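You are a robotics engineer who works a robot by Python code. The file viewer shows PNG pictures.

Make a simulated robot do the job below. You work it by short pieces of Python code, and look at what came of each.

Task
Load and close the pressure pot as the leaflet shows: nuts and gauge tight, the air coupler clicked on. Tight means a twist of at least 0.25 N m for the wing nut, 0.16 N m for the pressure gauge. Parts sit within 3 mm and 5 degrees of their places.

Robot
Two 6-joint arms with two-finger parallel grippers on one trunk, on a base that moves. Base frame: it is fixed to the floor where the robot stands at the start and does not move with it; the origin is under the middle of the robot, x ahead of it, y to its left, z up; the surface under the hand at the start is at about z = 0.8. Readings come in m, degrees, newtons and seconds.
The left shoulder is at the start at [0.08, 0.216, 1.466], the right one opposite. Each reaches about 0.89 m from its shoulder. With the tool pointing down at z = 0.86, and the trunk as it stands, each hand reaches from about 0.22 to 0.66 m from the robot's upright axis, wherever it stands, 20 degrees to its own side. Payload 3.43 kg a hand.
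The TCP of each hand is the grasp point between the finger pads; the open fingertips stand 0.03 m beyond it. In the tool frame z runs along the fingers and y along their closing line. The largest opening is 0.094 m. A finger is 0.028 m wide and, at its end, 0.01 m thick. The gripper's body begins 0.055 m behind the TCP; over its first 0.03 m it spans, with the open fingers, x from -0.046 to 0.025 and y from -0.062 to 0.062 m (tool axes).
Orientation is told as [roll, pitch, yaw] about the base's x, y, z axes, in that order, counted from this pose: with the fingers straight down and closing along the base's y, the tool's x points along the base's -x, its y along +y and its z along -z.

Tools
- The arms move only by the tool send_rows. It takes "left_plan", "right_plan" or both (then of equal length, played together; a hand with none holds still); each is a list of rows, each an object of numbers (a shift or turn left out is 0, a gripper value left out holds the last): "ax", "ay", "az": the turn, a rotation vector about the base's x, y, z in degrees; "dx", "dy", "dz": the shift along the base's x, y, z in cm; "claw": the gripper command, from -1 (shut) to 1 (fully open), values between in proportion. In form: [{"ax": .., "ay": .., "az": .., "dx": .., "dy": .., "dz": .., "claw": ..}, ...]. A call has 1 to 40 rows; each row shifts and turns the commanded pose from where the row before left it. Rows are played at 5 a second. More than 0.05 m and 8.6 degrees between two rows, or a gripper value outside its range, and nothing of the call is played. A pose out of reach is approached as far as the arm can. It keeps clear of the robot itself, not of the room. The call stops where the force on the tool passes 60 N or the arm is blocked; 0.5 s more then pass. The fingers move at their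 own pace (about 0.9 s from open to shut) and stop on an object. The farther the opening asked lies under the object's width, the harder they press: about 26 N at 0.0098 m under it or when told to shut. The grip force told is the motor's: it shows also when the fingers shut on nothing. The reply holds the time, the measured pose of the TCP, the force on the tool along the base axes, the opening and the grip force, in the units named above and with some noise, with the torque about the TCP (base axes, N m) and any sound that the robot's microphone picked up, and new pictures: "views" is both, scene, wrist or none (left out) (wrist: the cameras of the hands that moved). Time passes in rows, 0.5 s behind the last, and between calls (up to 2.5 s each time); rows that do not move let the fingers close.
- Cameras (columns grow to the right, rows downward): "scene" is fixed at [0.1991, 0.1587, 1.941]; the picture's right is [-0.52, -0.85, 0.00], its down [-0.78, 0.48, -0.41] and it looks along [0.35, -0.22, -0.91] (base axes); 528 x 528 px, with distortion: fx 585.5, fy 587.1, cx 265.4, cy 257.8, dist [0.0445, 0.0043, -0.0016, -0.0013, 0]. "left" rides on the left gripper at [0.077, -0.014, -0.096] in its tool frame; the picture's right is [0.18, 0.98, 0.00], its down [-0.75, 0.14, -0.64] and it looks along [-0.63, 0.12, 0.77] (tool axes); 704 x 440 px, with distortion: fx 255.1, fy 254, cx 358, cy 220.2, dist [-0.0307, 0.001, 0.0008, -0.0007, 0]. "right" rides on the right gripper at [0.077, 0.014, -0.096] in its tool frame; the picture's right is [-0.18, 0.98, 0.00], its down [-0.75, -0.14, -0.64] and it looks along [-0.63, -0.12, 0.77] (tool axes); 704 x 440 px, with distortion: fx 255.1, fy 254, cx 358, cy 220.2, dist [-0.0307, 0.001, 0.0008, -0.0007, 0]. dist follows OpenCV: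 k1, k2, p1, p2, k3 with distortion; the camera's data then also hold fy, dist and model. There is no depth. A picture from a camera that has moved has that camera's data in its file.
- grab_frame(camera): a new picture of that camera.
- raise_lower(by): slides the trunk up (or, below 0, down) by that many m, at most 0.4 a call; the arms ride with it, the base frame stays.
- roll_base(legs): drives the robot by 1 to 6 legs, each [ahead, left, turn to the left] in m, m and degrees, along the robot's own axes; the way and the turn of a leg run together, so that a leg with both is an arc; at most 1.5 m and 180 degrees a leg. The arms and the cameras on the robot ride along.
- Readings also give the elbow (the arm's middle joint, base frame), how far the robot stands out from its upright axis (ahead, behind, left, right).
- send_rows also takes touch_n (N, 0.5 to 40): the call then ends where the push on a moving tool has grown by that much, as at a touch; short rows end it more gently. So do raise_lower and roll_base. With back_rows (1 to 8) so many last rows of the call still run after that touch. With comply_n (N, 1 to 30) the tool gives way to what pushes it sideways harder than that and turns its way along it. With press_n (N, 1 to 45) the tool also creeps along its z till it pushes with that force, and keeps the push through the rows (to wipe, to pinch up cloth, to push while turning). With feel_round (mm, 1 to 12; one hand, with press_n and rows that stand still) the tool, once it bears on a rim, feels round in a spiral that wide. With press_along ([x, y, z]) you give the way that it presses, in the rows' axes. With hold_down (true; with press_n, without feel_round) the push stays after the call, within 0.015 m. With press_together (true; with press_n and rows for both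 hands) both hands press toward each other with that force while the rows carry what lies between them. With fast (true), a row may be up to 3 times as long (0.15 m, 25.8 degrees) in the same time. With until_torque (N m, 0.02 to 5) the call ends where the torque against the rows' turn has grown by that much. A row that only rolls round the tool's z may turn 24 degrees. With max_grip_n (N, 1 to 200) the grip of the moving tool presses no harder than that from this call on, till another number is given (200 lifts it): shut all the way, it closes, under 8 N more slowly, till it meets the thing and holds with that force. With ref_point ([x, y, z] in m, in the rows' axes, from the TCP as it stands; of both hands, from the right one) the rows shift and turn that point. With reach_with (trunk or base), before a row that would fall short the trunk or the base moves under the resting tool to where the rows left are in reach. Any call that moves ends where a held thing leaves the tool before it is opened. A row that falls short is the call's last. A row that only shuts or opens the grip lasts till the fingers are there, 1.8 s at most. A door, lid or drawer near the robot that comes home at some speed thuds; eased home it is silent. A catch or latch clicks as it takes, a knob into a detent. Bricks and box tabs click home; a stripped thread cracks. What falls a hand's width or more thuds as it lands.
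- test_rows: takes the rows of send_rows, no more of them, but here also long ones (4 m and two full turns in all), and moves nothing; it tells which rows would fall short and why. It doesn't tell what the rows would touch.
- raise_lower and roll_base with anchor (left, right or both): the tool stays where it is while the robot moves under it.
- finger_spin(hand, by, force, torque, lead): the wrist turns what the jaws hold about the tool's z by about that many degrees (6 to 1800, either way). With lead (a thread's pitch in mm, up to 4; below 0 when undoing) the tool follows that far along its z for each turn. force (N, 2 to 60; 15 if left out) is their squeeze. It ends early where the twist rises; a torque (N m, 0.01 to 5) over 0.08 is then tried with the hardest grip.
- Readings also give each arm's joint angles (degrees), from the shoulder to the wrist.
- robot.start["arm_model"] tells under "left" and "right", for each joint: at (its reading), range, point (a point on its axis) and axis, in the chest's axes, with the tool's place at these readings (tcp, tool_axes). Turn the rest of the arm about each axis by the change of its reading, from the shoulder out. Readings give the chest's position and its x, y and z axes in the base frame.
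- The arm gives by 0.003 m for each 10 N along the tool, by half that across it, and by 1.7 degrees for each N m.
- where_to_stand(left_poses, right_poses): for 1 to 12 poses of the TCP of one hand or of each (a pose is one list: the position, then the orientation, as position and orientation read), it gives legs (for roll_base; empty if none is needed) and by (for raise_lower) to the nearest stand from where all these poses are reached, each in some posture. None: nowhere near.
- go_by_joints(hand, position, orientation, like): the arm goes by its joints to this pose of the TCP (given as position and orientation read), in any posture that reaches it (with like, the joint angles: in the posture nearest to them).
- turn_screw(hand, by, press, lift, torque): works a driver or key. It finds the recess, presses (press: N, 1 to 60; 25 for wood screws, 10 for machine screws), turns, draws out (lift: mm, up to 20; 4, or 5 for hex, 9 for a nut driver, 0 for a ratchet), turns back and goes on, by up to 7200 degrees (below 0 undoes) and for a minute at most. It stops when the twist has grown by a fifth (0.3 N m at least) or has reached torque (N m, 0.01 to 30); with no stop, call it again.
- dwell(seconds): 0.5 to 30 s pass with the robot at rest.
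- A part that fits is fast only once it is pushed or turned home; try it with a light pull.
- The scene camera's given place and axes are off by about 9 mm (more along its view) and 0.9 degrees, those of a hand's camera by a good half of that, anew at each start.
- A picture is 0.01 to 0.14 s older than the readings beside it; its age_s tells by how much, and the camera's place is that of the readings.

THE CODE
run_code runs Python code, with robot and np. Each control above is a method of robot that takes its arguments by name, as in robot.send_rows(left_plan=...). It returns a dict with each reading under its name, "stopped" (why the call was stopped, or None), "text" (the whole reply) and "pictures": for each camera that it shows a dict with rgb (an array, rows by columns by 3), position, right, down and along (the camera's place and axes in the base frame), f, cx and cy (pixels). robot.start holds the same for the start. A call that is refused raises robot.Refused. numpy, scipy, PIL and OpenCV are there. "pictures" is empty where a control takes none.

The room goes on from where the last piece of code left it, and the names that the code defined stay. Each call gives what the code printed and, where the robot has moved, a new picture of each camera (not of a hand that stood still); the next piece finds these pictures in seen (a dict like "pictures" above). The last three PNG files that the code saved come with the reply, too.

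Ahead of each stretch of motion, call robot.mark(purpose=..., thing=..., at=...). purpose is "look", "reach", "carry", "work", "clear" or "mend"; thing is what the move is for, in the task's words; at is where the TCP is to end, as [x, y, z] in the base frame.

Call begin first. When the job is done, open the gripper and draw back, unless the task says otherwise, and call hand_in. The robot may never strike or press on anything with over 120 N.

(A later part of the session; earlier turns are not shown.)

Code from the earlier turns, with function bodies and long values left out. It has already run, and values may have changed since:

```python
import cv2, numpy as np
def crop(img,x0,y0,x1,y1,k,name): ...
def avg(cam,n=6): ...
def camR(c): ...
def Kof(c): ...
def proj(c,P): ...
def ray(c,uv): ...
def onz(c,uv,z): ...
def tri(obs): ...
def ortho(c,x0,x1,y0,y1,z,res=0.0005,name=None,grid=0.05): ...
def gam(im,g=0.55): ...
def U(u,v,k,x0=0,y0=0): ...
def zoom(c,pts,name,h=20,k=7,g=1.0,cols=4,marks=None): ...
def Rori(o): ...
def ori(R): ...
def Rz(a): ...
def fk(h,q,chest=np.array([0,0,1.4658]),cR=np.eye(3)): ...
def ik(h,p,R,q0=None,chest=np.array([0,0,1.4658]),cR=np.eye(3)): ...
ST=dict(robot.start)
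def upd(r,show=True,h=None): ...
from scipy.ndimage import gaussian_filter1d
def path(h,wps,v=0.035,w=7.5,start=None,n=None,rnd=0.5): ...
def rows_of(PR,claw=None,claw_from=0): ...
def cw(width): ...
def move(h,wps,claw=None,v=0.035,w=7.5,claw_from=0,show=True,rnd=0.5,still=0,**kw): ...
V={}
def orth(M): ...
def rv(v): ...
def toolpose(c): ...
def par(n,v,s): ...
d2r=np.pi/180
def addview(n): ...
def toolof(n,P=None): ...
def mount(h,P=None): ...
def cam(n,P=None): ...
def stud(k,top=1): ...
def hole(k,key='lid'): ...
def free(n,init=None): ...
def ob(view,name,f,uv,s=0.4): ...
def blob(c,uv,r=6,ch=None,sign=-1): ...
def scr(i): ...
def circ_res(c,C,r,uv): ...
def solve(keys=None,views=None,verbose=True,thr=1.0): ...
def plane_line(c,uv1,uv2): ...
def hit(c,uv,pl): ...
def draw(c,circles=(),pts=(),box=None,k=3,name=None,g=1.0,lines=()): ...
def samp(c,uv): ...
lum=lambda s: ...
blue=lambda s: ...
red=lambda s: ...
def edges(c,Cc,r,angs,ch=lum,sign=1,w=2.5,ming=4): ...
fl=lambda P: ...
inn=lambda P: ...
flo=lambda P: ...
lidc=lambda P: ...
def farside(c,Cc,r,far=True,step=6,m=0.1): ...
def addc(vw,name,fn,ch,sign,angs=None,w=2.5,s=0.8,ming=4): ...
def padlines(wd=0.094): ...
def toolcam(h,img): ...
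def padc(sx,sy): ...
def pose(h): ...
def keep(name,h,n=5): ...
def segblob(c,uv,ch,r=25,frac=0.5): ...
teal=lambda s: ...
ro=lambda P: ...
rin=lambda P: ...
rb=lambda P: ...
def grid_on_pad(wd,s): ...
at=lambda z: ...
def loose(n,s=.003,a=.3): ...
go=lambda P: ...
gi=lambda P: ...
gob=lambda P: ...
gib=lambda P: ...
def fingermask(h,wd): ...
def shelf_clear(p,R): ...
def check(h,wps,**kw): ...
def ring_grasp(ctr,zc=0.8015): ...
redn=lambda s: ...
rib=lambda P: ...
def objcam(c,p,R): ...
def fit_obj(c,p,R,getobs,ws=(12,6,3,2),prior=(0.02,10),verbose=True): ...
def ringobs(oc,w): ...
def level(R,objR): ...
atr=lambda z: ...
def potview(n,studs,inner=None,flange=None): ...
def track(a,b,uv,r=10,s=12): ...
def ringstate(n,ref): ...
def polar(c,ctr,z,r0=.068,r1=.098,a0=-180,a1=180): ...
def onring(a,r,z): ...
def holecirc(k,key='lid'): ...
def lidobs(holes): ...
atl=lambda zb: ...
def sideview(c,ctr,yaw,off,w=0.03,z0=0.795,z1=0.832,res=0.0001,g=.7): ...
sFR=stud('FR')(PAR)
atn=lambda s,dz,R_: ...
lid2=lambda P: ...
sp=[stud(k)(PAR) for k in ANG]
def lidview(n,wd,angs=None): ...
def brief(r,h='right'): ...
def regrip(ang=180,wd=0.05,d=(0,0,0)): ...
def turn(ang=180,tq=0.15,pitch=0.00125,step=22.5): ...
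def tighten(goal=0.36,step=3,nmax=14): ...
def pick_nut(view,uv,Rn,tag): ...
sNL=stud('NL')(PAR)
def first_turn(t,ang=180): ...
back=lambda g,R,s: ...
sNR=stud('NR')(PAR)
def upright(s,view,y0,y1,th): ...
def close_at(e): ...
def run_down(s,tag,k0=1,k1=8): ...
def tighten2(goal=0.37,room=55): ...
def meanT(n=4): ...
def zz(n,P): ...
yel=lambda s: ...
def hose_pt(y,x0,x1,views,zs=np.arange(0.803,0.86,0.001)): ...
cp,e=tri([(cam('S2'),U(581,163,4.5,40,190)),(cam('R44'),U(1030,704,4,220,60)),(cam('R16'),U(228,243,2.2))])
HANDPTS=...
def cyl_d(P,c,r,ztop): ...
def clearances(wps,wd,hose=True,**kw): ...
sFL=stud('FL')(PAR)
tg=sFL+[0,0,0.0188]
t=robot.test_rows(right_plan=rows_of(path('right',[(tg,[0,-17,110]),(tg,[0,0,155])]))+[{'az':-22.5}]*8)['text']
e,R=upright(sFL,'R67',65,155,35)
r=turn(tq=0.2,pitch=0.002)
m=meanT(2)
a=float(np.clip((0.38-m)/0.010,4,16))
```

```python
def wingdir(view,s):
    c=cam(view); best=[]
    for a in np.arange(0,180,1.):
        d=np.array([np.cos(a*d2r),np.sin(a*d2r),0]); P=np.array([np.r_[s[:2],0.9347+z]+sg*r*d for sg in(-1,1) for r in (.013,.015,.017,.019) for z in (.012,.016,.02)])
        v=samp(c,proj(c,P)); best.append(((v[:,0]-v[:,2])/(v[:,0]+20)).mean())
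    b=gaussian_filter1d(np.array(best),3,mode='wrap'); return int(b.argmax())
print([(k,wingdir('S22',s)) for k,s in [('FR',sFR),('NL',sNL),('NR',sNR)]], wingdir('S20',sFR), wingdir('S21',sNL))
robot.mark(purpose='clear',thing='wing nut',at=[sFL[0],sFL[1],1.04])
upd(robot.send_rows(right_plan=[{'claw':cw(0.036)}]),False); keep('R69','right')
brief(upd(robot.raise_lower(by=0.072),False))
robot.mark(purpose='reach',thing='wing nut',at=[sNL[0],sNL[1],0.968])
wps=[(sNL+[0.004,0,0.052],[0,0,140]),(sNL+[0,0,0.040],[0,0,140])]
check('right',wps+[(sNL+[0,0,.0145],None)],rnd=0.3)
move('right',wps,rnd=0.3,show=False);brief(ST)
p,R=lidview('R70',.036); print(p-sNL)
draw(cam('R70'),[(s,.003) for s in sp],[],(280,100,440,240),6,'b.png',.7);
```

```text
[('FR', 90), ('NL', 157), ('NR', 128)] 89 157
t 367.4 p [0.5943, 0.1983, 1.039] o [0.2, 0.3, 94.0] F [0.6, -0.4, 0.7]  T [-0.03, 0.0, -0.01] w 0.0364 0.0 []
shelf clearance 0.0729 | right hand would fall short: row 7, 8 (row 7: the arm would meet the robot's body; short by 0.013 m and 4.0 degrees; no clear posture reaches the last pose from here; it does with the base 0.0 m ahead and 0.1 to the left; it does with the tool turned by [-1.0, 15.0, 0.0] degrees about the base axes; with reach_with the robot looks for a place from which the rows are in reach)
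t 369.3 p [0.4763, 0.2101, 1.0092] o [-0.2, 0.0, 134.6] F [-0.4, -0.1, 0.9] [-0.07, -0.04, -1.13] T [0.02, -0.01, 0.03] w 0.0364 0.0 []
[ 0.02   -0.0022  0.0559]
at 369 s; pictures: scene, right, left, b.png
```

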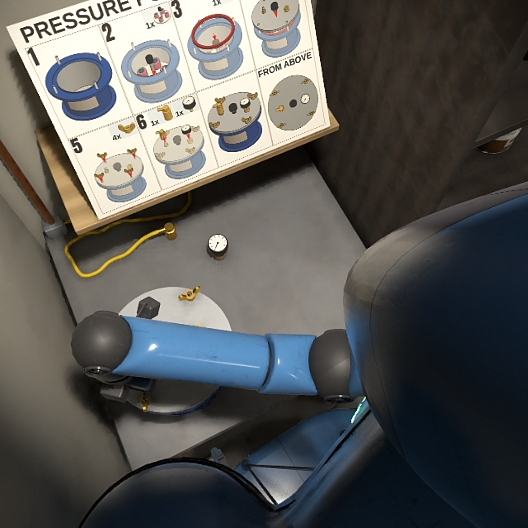

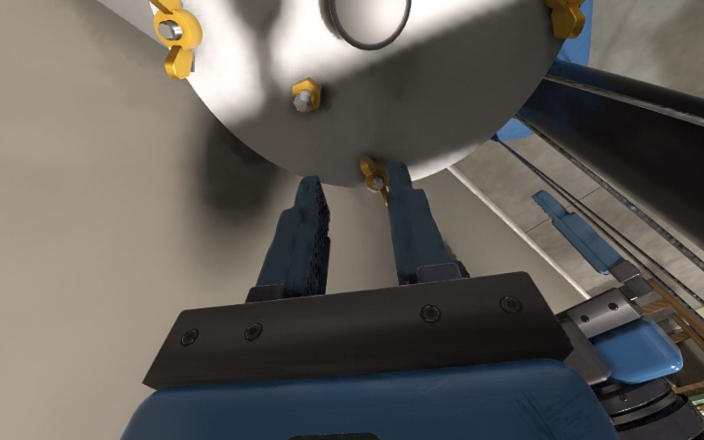

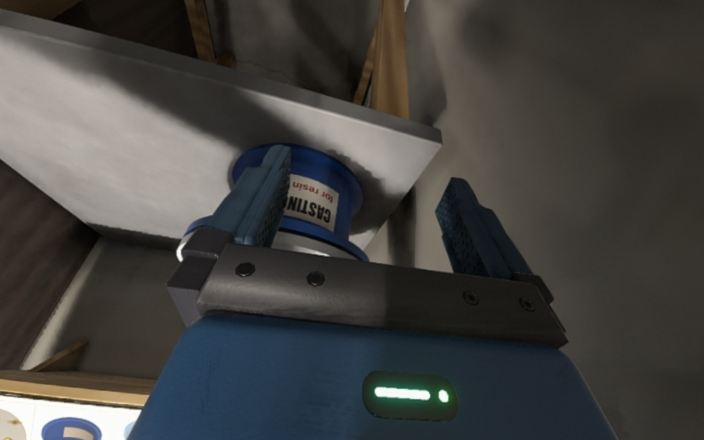

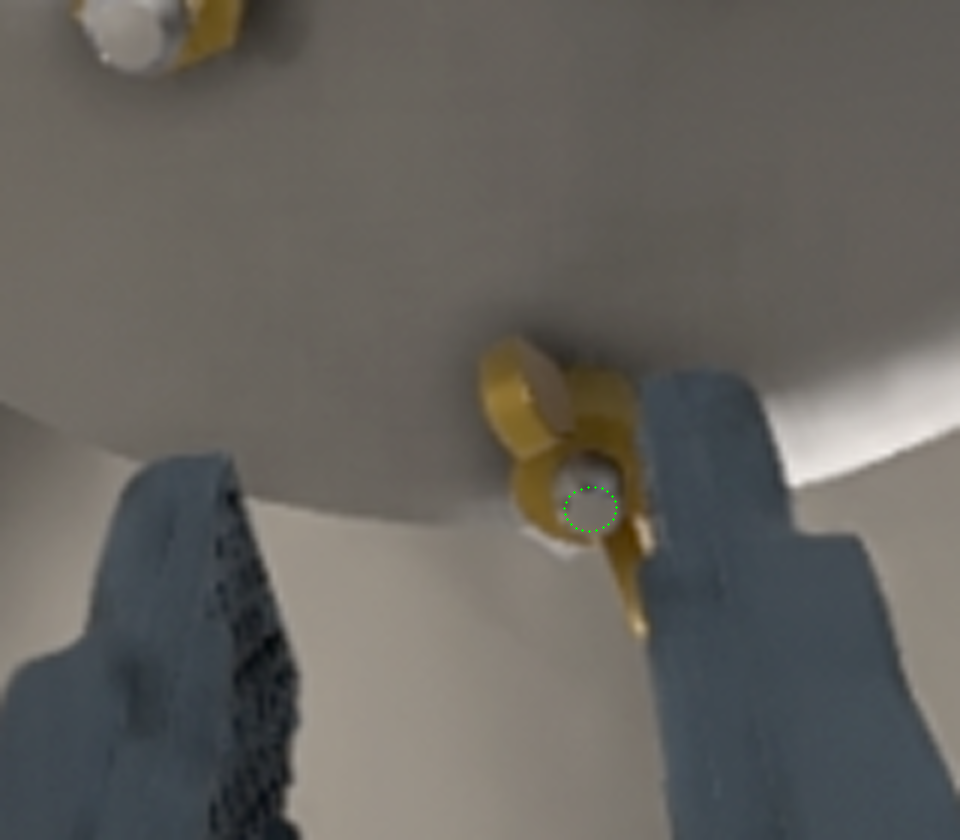

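```python
import inspect
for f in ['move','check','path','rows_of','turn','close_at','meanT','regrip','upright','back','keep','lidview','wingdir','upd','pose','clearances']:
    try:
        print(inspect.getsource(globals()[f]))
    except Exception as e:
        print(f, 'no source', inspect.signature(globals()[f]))
print(ST)
keep('S24','scene'); keep('R71','right')
from PIL import Image
Image.fromarray(V['S24']['rgb'].astype(np.uint8)).resize((1056,1056),Image.LANCZOS).save('s24.png')
Image.fromarray(V['R71']['rgb'].astype(np.uint8)).resize((1408,880),Image.LANCZOS).save('r71.png')
```

```text
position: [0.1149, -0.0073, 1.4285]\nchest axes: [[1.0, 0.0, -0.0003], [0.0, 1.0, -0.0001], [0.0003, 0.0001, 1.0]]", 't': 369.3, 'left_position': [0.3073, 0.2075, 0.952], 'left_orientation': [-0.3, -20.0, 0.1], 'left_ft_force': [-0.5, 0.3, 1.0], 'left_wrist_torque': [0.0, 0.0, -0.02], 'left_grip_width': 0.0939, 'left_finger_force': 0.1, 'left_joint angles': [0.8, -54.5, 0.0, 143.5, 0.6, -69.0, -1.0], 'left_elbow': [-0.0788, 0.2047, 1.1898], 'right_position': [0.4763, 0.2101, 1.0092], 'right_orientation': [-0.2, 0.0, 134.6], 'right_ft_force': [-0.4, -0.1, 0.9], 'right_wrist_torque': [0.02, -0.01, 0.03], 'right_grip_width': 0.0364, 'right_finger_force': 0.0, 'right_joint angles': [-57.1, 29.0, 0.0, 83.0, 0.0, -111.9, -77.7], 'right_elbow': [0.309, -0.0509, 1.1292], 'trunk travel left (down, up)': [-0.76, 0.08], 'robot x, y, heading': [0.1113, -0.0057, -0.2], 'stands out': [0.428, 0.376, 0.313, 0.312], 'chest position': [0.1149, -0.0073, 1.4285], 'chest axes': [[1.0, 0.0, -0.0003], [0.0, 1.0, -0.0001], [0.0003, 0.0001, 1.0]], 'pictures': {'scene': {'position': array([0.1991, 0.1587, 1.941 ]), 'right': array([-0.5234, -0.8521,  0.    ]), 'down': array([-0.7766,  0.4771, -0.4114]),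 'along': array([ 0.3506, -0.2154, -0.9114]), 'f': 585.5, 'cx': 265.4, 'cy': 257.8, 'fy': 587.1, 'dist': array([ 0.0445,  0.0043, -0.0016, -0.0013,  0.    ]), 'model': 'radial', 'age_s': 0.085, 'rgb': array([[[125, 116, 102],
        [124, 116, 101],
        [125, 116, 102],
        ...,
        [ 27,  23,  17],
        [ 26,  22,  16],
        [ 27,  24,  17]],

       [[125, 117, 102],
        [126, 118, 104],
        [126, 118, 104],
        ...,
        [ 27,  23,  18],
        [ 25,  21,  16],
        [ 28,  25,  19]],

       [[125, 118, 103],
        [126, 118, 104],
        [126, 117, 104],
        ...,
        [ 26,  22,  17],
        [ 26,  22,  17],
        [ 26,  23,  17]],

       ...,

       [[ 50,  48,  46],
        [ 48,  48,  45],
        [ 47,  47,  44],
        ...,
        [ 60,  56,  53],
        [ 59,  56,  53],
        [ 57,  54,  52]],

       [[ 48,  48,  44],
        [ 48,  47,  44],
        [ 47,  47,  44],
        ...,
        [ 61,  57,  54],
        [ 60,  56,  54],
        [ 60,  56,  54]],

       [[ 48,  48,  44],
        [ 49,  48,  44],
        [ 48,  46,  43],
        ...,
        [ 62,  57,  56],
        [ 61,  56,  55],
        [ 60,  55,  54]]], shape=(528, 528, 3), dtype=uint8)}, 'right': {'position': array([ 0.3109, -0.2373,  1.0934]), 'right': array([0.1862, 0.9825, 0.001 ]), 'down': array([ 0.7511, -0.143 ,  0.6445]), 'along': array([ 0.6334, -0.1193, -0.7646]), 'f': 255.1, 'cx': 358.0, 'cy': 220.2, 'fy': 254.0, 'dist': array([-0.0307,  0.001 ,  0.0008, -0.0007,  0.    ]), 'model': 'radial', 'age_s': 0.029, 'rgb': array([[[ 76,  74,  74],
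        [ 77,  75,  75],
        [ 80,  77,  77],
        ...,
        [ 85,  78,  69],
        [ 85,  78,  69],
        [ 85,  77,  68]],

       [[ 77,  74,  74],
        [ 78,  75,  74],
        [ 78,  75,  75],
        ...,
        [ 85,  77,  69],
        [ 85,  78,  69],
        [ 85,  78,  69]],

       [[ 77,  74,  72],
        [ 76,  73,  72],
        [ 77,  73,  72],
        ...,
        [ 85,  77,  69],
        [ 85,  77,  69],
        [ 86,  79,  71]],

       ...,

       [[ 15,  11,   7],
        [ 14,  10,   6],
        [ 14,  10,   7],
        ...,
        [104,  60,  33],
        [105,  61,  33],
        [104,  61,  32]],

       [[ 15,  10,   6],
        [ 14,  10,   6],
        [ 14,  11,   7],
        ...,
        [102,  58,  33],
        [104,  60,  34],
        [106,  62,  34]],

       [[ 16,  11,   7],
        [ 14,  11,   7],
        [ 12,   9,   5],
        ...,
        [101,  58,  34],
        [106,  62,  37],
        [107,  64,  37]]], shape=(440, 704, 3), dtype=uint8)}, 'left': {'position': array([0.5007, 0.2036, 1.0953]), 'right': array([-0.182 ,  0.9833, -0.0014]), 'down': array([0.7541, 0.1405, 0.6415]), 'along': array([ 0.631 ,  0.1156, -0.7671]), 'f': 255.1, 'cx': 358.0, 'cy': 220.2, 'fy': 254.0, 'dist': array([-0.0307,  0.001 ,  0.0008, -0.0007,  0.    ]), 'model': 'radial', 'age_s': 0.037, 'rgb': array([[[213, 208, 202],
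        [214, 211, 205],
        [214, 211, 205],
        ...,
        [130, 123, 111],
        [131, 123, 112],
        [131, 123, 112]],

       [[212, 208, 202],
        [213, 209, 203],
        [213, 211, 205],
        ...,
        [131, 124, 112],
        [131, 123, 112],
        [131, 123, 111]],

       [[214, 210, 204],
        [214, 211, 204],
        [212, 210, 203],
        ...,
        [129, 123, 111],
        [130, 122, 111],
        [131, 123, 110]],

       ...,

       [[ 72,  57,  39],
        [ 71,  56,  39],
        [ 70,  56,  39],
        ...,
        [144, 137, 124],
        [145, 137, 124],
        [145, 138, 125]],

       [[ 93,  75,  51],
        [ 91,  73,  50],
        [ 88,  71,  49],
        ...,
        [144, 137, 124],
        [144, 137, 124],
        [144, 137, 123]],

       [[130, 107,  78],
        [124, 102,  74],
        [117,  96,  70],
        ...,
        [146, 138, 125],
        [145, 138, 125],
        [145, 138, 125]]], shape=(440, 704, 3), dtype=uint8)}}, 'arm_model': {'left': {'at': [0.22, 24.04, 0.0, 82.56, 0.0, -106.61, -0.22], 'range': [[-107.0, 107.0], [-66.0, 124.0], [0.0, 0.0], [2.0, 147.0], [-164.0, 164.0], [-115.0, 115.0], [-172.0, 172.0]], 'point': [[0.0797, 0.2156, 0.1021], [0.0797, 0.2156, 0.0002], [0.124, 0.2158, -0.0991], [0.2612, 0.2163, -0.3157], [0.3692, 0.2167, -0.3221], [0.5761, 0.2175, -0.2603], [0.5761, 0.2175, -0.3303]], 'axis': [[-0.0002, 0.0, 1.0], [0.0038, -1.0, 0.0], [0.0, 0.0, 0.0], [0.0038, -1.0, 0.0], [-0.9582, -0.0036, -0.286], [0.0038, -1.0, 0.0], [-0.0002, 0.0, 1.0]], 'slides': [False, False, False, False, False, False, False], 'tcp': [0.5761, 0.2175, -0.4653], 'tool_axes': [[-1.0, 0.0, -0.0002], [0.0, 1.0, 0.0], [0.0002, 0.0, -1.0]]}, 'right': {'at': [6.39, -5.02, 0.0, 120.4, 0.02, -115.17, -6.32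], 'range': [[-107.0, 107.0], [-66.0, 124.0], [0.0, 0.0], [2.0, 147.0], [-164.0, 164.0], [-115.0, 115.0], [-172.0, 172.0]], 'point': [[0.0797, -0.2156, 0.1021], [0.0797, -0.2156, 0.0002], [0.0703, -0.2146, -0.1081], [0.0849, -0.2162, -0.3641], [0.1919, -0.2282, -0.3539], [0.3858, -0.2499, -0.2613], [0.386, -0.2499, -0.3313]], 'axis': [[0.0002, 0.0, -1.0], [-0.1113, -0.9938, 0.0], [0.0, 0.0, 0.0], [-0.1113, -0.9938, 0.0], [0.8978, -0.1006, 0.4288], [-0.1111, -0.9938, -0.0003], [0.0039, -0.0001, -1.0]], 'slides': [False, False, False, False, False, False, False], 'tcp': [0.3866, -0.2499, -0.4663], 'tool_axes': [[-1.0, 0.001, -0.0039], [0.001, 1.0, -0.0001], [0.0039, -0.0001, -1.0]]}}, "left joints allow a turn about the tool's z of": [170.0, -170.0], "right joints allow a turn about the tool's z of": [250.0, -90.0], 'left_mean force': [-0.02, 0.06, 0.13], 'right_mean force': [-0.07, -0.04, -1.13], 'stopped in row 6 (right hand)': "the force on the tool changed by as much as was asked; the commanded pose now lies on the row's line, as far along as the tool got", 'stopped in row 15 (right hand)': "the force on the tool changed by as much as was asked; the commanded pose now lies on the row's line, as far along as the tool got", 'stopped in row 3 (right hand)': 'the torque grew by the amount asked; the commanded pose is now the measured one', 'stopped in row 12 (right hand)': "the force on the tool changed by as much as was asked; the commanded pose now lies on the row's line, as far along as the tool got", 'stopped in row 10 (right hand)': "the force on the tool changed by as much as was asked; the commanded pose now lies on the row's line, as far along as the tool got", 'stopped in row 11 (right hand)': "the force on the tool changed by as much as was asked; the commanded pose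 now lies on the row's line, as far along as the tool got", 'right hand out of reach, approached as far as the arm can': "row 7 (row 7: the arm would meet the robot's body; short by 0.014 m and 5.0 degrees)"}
at 369 s; pictures: s24.png, r71.png
```

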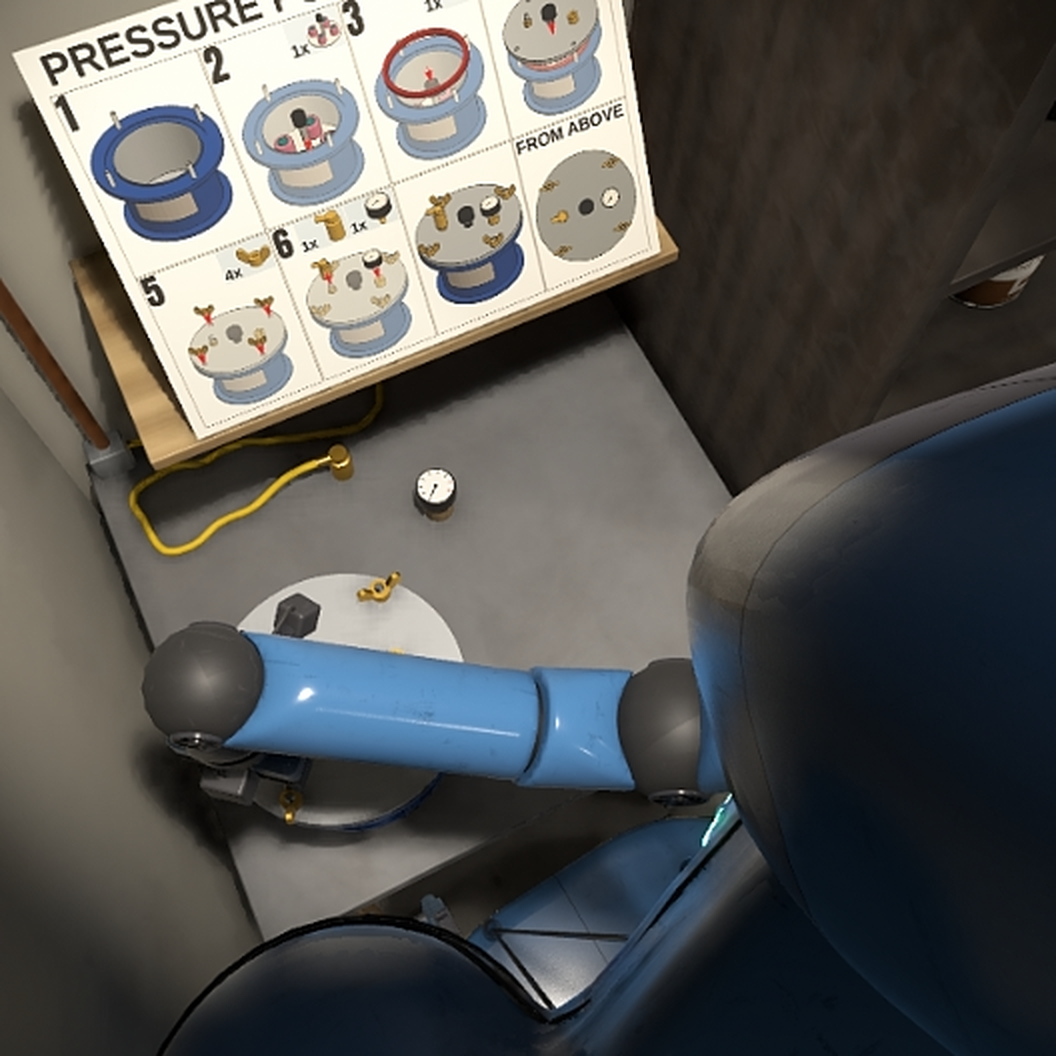

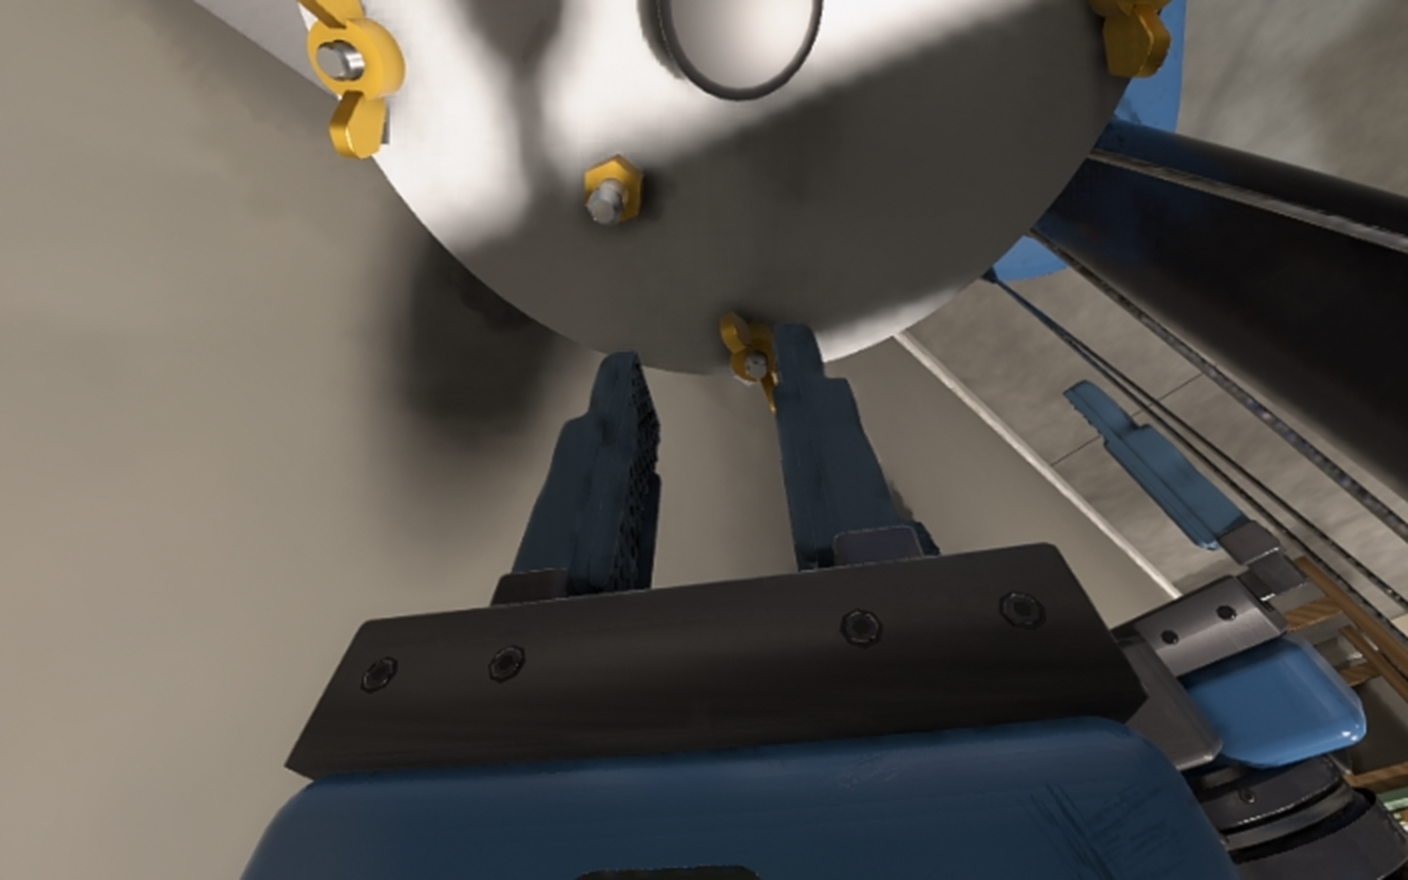

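```python
print(robot.test_rows(right_plan=[{'dx':0.0}]))
print(robot.test_rows(right_plan=[{'dx':-0.5}])['text'])
print(robot.test_rows(right_plan=[{'dx':-1.0}])['text'])
print(robot.test_rows(right_plan=[{'dx':-2.0}])['text'])
for th in (6,8,10,12):
    R1=Rori([0,0,137])@rv(np.array([0,-th*d2r,0]))
    tip=np.r_[sNL[:2],0.9347+0.0025+0.014*np.sin(th*d2r)]
    p1=tip-R1[:,2]*0.03
    R2=Rz(-14)@R1; p2=tip-R2[:,2]*0.03
    print(th,R1[:,2].round(3),p1.round(4))
    check('right',[(p1+[0,0,0.028],R1),(p1,R1),(p2,R2)])
```

```text
{'stopped': None, 'text': 'every row is in reach', 'every row is in reach': '', 'pictures': {}}
right hand would fall short: row 1 (row 1: the arm would meet the robot's body; short by 0.005 m and 0.0 degrees; no clear posture reaches the last pose from here; it does with the base -0.071 m ahead and 0.071 to the left; it does with the tool turned by [11.0, 11.0, 0.0] degrees about the base axes; with reach_with the robot looks for a place from which the rows are in reach)
right hand would fall short: row 1 (row 1: the arm would meet the robot's body; short by 0.01 m and 0.0 degrees; no clear posture reaches the last pose from here; it does with the base -0.071 m ahead and 0.071 to the left; it does with the tool turned by [11.0, 11.0, 0.0] degrees about the base axes; with reach_with the robot looks for a place from which the rows are in reach)
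right hand would fall short: row 1 (row 1: the arm would meet the robot's body; short by 0.02 m and 0.0 degrees; no clear posture reaches the last pose from here; it does with the base -0.071 m ahead and 0.071 to the left; it does with the tool turned by [11.0, 11.0, 0.0] degrees about the base axes; with reach_with the robot looks for a place from which the rows are in reach)
6 [-0.076  0.071 -0.995] [0.4586 0.2101 0.9685]
shelf clearance 0.192 | every row is in reach
8 [-0.102  0.095 -0.99 ] [0.4593 0.2094 0.9689]
shelf clearance 0.1847 | every row is in reach
10 [-0.127  0.118 -0.985] [0.4601 0.2087 0.9692]
shelf clearance 0.1806 | every row is in reach
12 [-0.152  0.142 -0.978] [0.4609 0.208  0.9695]
shelf clearance 0.1741 | every row is in reach
at 369 s; pictures: scene
```

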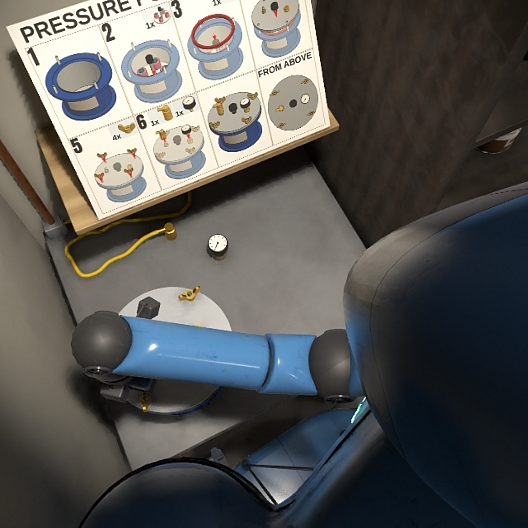

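```python
th=7
R1=Rori([0,0,136])@rv(np.array([0,-th*d2r,0]))
tip=np.r_[sNL[:2],0.9347+0.0028+0.014*np.sin(th*d2r)]
p1=tip-R1[:,2]*0.03
# put the nut's grip height (z~0.947) on the tool axis
g=np.r_[sNL[:2],0.946]; p1=g-R1[:,2]*((p1[2]-g[2])/-R1[2,2])
robot.mark(purpose='reach',thing='wing nut',at=list(map(float,p1)))
r=move('right',[(p1+[0,0,0.028],R1),(p1,R1)],v=0.015,w=5,show=False,rnd=0.3); brief(r)
p,R=lidview('R72',.036); print(p-p1,ori(R),ori(R1),wingdir('R72',sNL))
```

```text
t 370.6 p [0.4593, 0.211, 0.9678] o [0.2, -7.2, 135.6] F [0.7, -0.8, -0.8]  T [-0.02, 0.0, -0.02] w 0.0364 0.0 []
code13:17: RuntimeWarning: invalid value encountered in cast
  if c.get('cam') in FM: ok&=~FM[c['cam']][np.clip(out[:,1].astype(int),0,Hh-1),np.clip(out[:,0].astype(int),0,W-1)]
[ 0.001   0.0006 -0.0002] [  0.1965  -7.1907 135.6281] [  0.  -7. 136.] 156
at 371 s; pictures: scene, right
```

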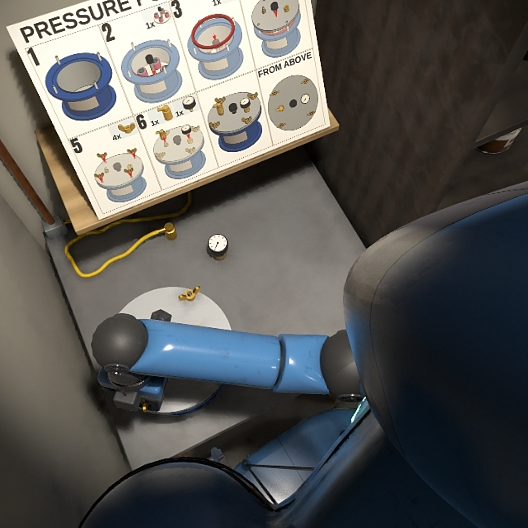

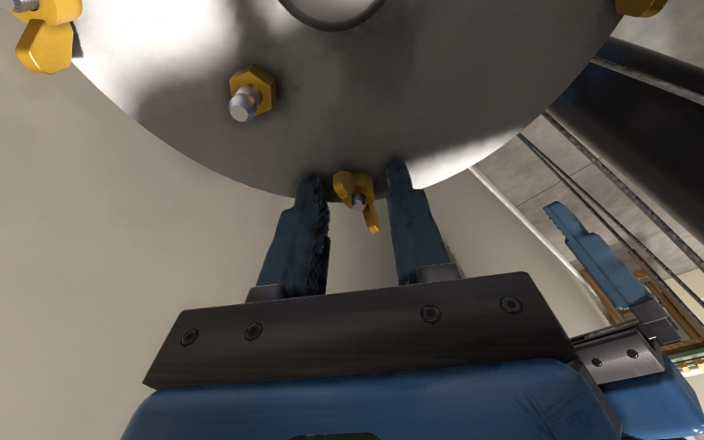

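```python
robot.mark(purpose='work',thing='wing nut',at=list(map(float,p1)))
e=p1-p; e[2]=0
close_at(e)
ref=list(map(float,g-p1))
r=brief(upd(robot.send_rows(right_plan=[{'az':-3.0}]*2+[{'az':-1.5}]*8,until_torque=0.36,ref_point=ref),False))
meanT(3)
keep('R73','right',4); print(wingdir('R73',sNL))
```

```text
t 371.4 p [0.4578, 0.2107, 0.969] o [0.1, -7.2, 135.7] F [0.7, 0.7, 0.0]  T [0.06, 0.04, -0.01] w 0.0159 26.2 []
t 373.6 p [0.4575, 0.2105, 0.969] o [0.5, -7.2, 127.5] F [1.5, 2.5, 1.7]  T [-0.09, 0.29, 0.13] w 0.0159 26.1 ['stopped in row 5 (right hand): the torque grew by the amount asked; the commanded pose is now the measured one']
[0.12 0.09 0.14] [-0.0733  0.01    0.1167]
117
at 375 s; pictures: scene, right
```

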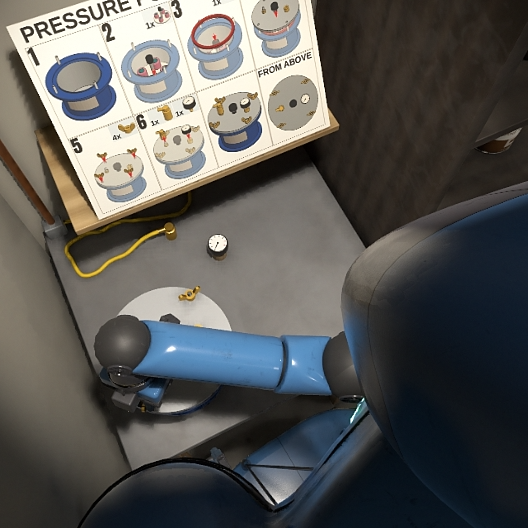

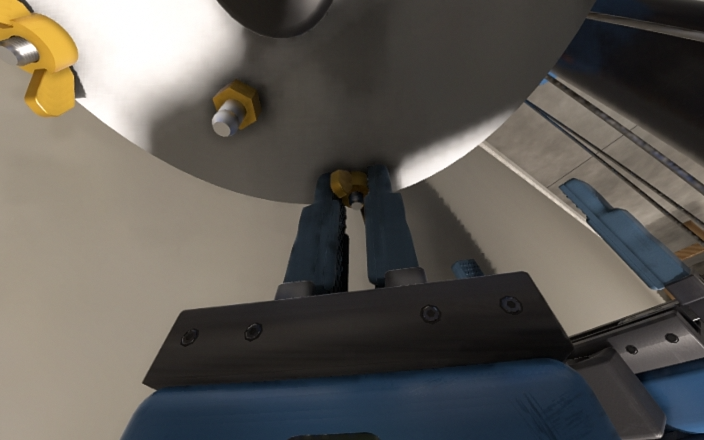

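```python
r=brief(upd(robot.send_rows(right_plan=[{'az':-0.6}]*2,ref_point=ref),False))
meanT(3)
```

```text
t 375.7 p [0.4576, 0.2106, 0.969] o [0.7, -7.1, 127.3] F [0.4, 1.5, 1.2]  T [-0.16, 0.08, 0.37] w 0.016 26.4 []
[0.26 0.21 0.24] [-0.09    0.1     0.2367]
at 377 s; pictures: scene
```

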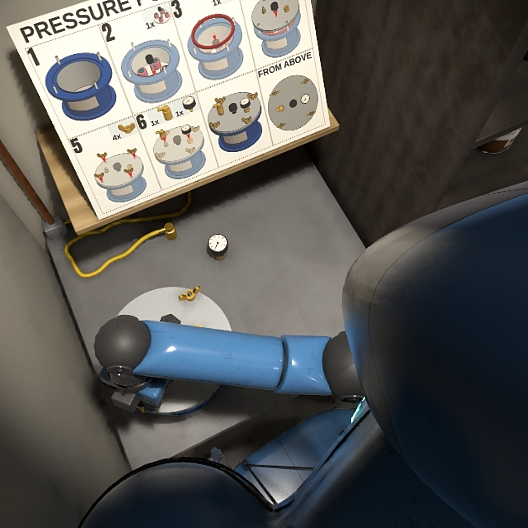

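```python
r=brief(upd(robot.send_rows(right_plan=[{'az':-0.7}]*2,ref_point=ref),False))
meanT(3)
```

```text
t 377.7 p [0.4575, 0.2105, 0.969] o [0.6, -7.2, 125.9] F [0.9, 2.0, 0.1]  T [-0.08, -0.19, 0.37] w 0.0161 26.0 []
[0.29 0.21 0.23] [-0.0767 -0.0767  0.2433]
at 379 s; pictures: scene
```

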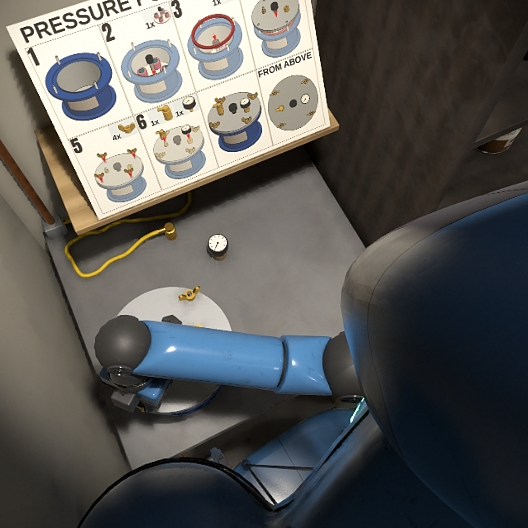

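```python
r=brief(upd(robot.send_rows(right_plan=[{'az':-0.85}]*3,ref_point=ref),False))
meanT(3)
```

```text
t 380.1 p [0.4574, 0.2104, 0.969] o [0.7, -7.2, 123.1] F [1.3, 4.0, 1.6]  T [-0.4, -0.11, 0.45] w 0.0161 25.9 []
[0.38 0.31 0.27] [-0.09  0.19  0.32]
at 382 s; pictures: scene
```

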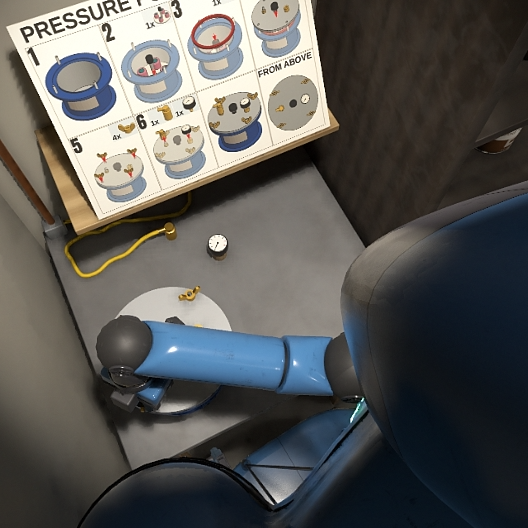

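```python
p0,R0=pose('right')
tg=sFR+[0,0,0.0145]
wps=[(p0+[0,0,0.038],R0),(np.r_[tg[:2],0]+[0,0,1.008],[0,0,70]),(tg,[0,0,70])]
clearances(wps,0.036,rnd=0.3)
print(HANDPTS.min(0),HANDPTS.max(0),len(HANDPTS))
```

```text
{'lid': 0.0022, 'FR': -0.003, 'FL': 0.0498, 'NL': -0.003, 'knob': 0.0068}
shelf clearance 0.0719 | every row is in reach
[-0.046 -0.056 -0.122] [ 0.098  0.056 -0.055] 13
at 382 s; pictures: scene
```

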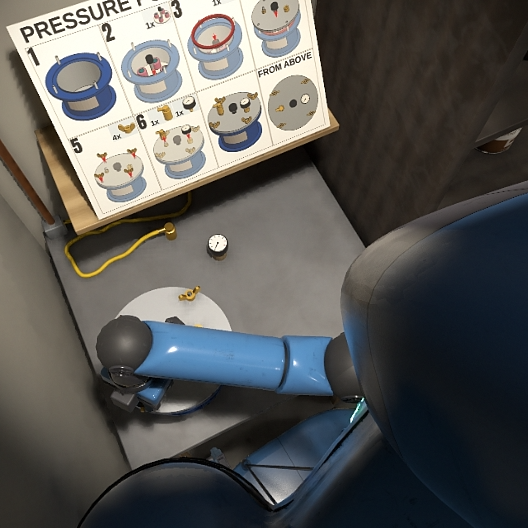

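```python
robot.mark(purpose='reach',thing='wing nut',at=list(map(float,tg)))
wps=[(p0+[0,0,0.044],R0),(np.r_[tg[:2],1.012],[0,0,69]),(tg+[0,0,0.0005],[0,0,69])]
rows=[{'claw':cw(0.036)}]+rows_of(path('right',wps,v=0.03,rnd=0.3))
r=brief(upd(robot.send_rows(right_plan=rows),False))
p,R=lidview('R74',.036); print(p-tg,ori(R),wingdir('R74',sFR))
```

```text
t 385.5 p [0.5809, 0.0606, 0.9675] o [-0.2, -0.2, 68.7] F [-0.2, -1.1, 0.1]  T [0.0, -0.01, 0.01] w 0.036 0.1 []
[ 0.0003 -0.0008 -0.0006] [-0.1714 -0.2068 68.7029] 86
at 386 s; pictures: scene, right
```

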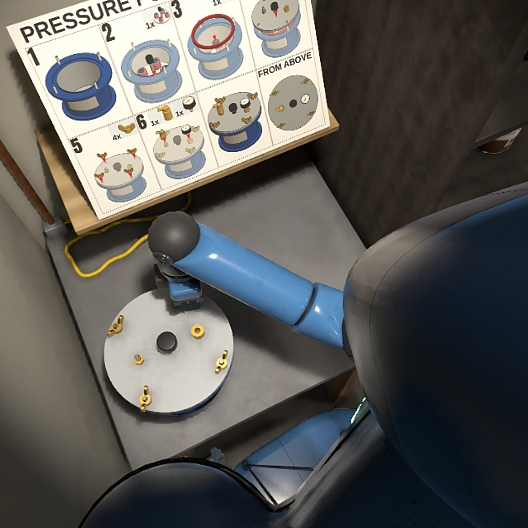

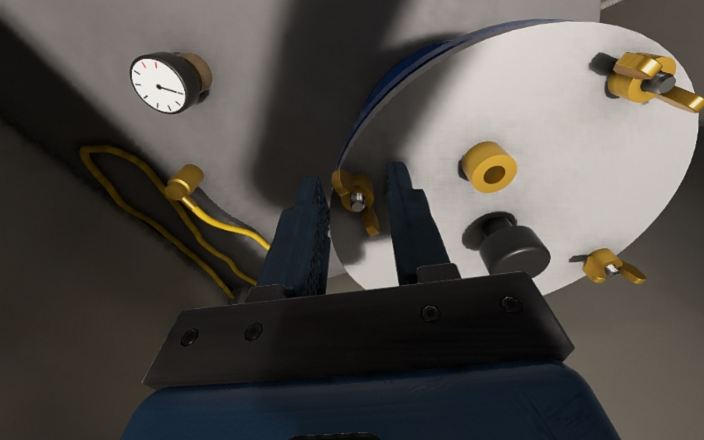

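```python
keep('S25','scene')
robot.mark(purpose='work',thing='wing nut',at=list(map(float,tg)))
e=tg-p; e[2]=0
close_at(e)
r=brief(upd(robot.send_rows(right_plan=[{'az':-3.0}]*2+[{'az':-1.5}]*4,until_torque=0.6),False))
meanT(2)
```

```text
t 386.7 p [0.5803, 0.0597, 0.968] o [-0.2, -0.2, 68.7] F [0.8, -0.5, 1.1]  T [0.0, 0.11, 0.01] w 0.0157 26.0 []
t 387.7 p [0.5804, 0.06, 0.968] o [-0.1, -0.2, 65.5] F [-0.8, -0.4, 0.9]  T [-0.03, 0.0, -0.01] w 0.0158 25.6 ['stopped in row 3 (right hand): the torque grew by the amount asked; the commanded pose is now the measured one']
[0.03 0.06] [-0.035  0.04   0.045]
at 389 s; pictures: scene, right
```

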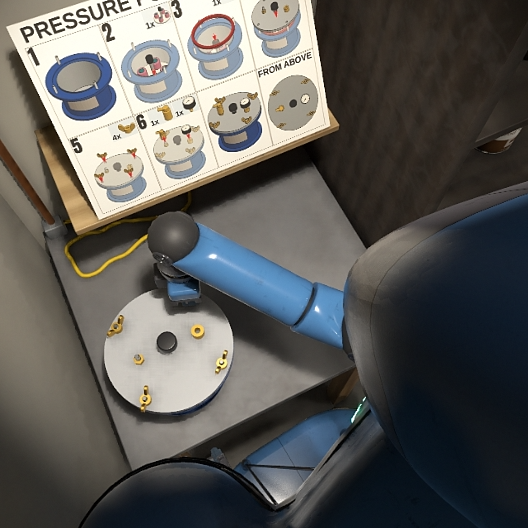

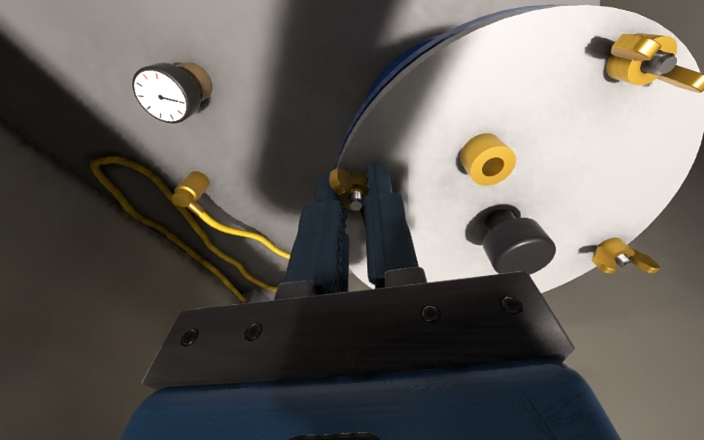

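```python
r=brief(upd(robot.send_rows(right_plan=[{'az':-1.7}]*3+[{'az':-1.0}]*3),False))
meanT(2)
```

```text
t 390.2 p [0.5804, 0.06, 0.968] o [-0.2, -0.1, 59.1] F [0.3, -1.0, 0.4]  T [0.18, 0.02, 0.95] w 0.0166 25.6 []
[0.78 0.75] [0.055 0.025 0.765]
at 391 s; pictures: scene, right
```

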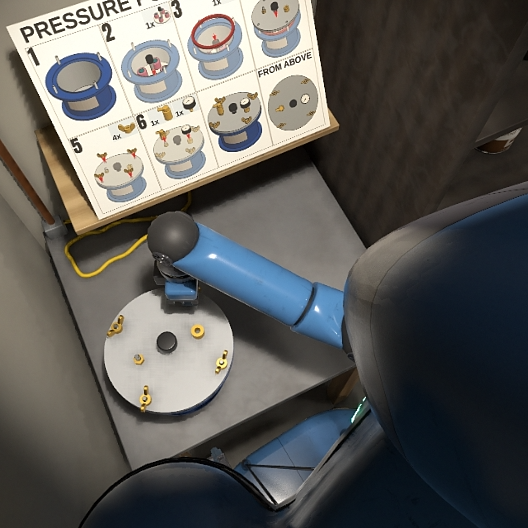

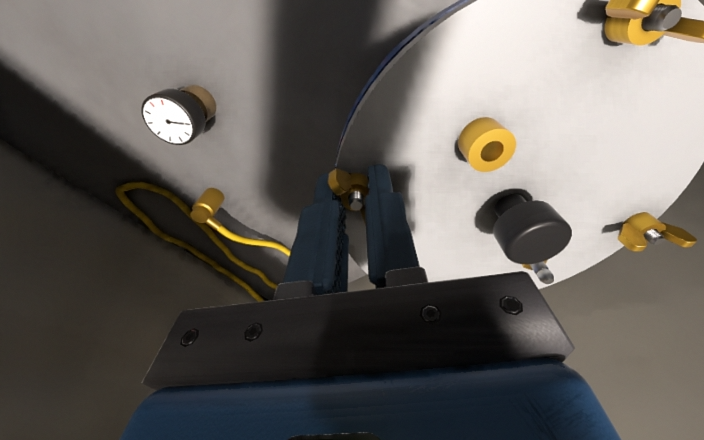

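```python
print(r['text'])
c=cam('R74')
print(cp, wingdir('R74',sNL), wingdir('S25',sNL), wingdir('S24',sNL))
def cdraw(n,k=8,h=45,g=0.7):
    c=cam(n); u=proj(c,np.r_[cp[:2],0.822])[0]
    box=(int(u[0]-h),int(u[1]-h),int(u[0]+h),int(u[1]+h))
    return draw(c,circles=[(np.r_[cp[:2],0.8],0.012),(np.r_[cp[:2],0.831],0.012),(np.r_[cp[:2],0.841],0.009)],box=box,k=k,g=g)
for n in V:
    c=cam(n); u=proj(c,np.r_[cp[:2],0.822])[0]; d=np.linalg.norm(c['position']-cp)
    if d<0.27 and 20<u[0]<684 and 20<u[1]<420: print(n,u.round(),round(d,3),c['position'].round(3))
```

```text
t: 390.2
left_position: [0.307, 0.2074, 0.9521]
left_orientation: [-0.3, -20.0, 0.1]
left_ft_force: [-0.5, -0.4, -0.1]
left_wrist_torque: [-0.01, 0.0, 0.01]
left_grip_width: 0.0939
left_finger_force: 0.1
left_joint angles: [0.8, -54.5, 0.0, 143.5, 0.6, -69.0, -1.0]
left_elbow: [-0.0764, 0.2054, 1.1868]
right_position: [0.5804, 0.06, 0.968]
right_orientation: [-0.2, -0.1, 59.1]
right_ft_force: [0.3, -1.0, 0.4]
right_wrist_torque: [0.18, 0.02, 0.95]
right_grip_width: 0.0166
right_finger_force: 25.6
right_joint angles: [-36.4, 21.5, 0.0, 87.5, 0.0, -108.9, -22.6]
right_elbow: [0.3296, -0.1249, 1.1062]
right joints allow a turn about the tool's z of: [190.0, -150.0]
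trunk travel left (down, up): [-0.76, 0.08]
robot x, y, heading: [0.1113, -0.0057, -0.2]
stands out: [0.52, 0.376, 0.313, 0.313]
chest position: [0.1141, -0.0086, 1.4272]
chest axes: [[1.0, 0.0, -0.0001], [0.0, 1.0, 0.0], [0.0001, 0.0, 1.0]]
[0.7802 0.0153 0.839 ] 141 145 160
R38 [218. 321.] 0.268 [ 0.562 -0.105  0.938]
R39 [210. 331.] 0.265 [ 0.56  -0.105  0.926]
R61 [380.  48.] 0.269 [ 0.573 -0.054  0.995]
R62 [392. 124.] 0.231 [ 0.576 -0.053  0.92 ]
R63 [179. 128.] 0.118 [0.685 0.068 0.885]
R64 [173. 183.] 0.112 [0.687 0.071 0.867]
R65 [171. 185.] 0.111 [0.688 0.071 0.866]
at 391 s; pictures: none, as the robot has not moved
```

```python
ims=[cdraw('R63',5,70),cdraw('R64',5,70),cdraw('R74',10,35),cdraw('R62',10,35)]
ims=[cv2.resize(i,(700,700)) for i in ims]
Image.fromarray(np.vstack([np.hstack(ims[:2]),np.hstack(ims[2:])])).save('c.png')
nip=np.array([0.524,0.191,0.9595])
def ndraw(n,k=8,h=44,g=0.7):
    c=cam(n); u=proj(c,np.r_[nip[:2],0.948])[0]
    box=(int(u[0]-h),int(u[1]-h),int(u[0]+h),int(u[1]+h))
    return draw(c,circles=[(np.r_[nip[:2],0.9347],0.009),(nip,0.003)],box=box,k=k,g=g)
Image.fromarray(np.hstack([cv2.resize(ndraw(n),(600,600)) for n in('R71','R72','R73')])).save('n.png')
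```

```text
at 391 s; pictures: c.png, n.png
```

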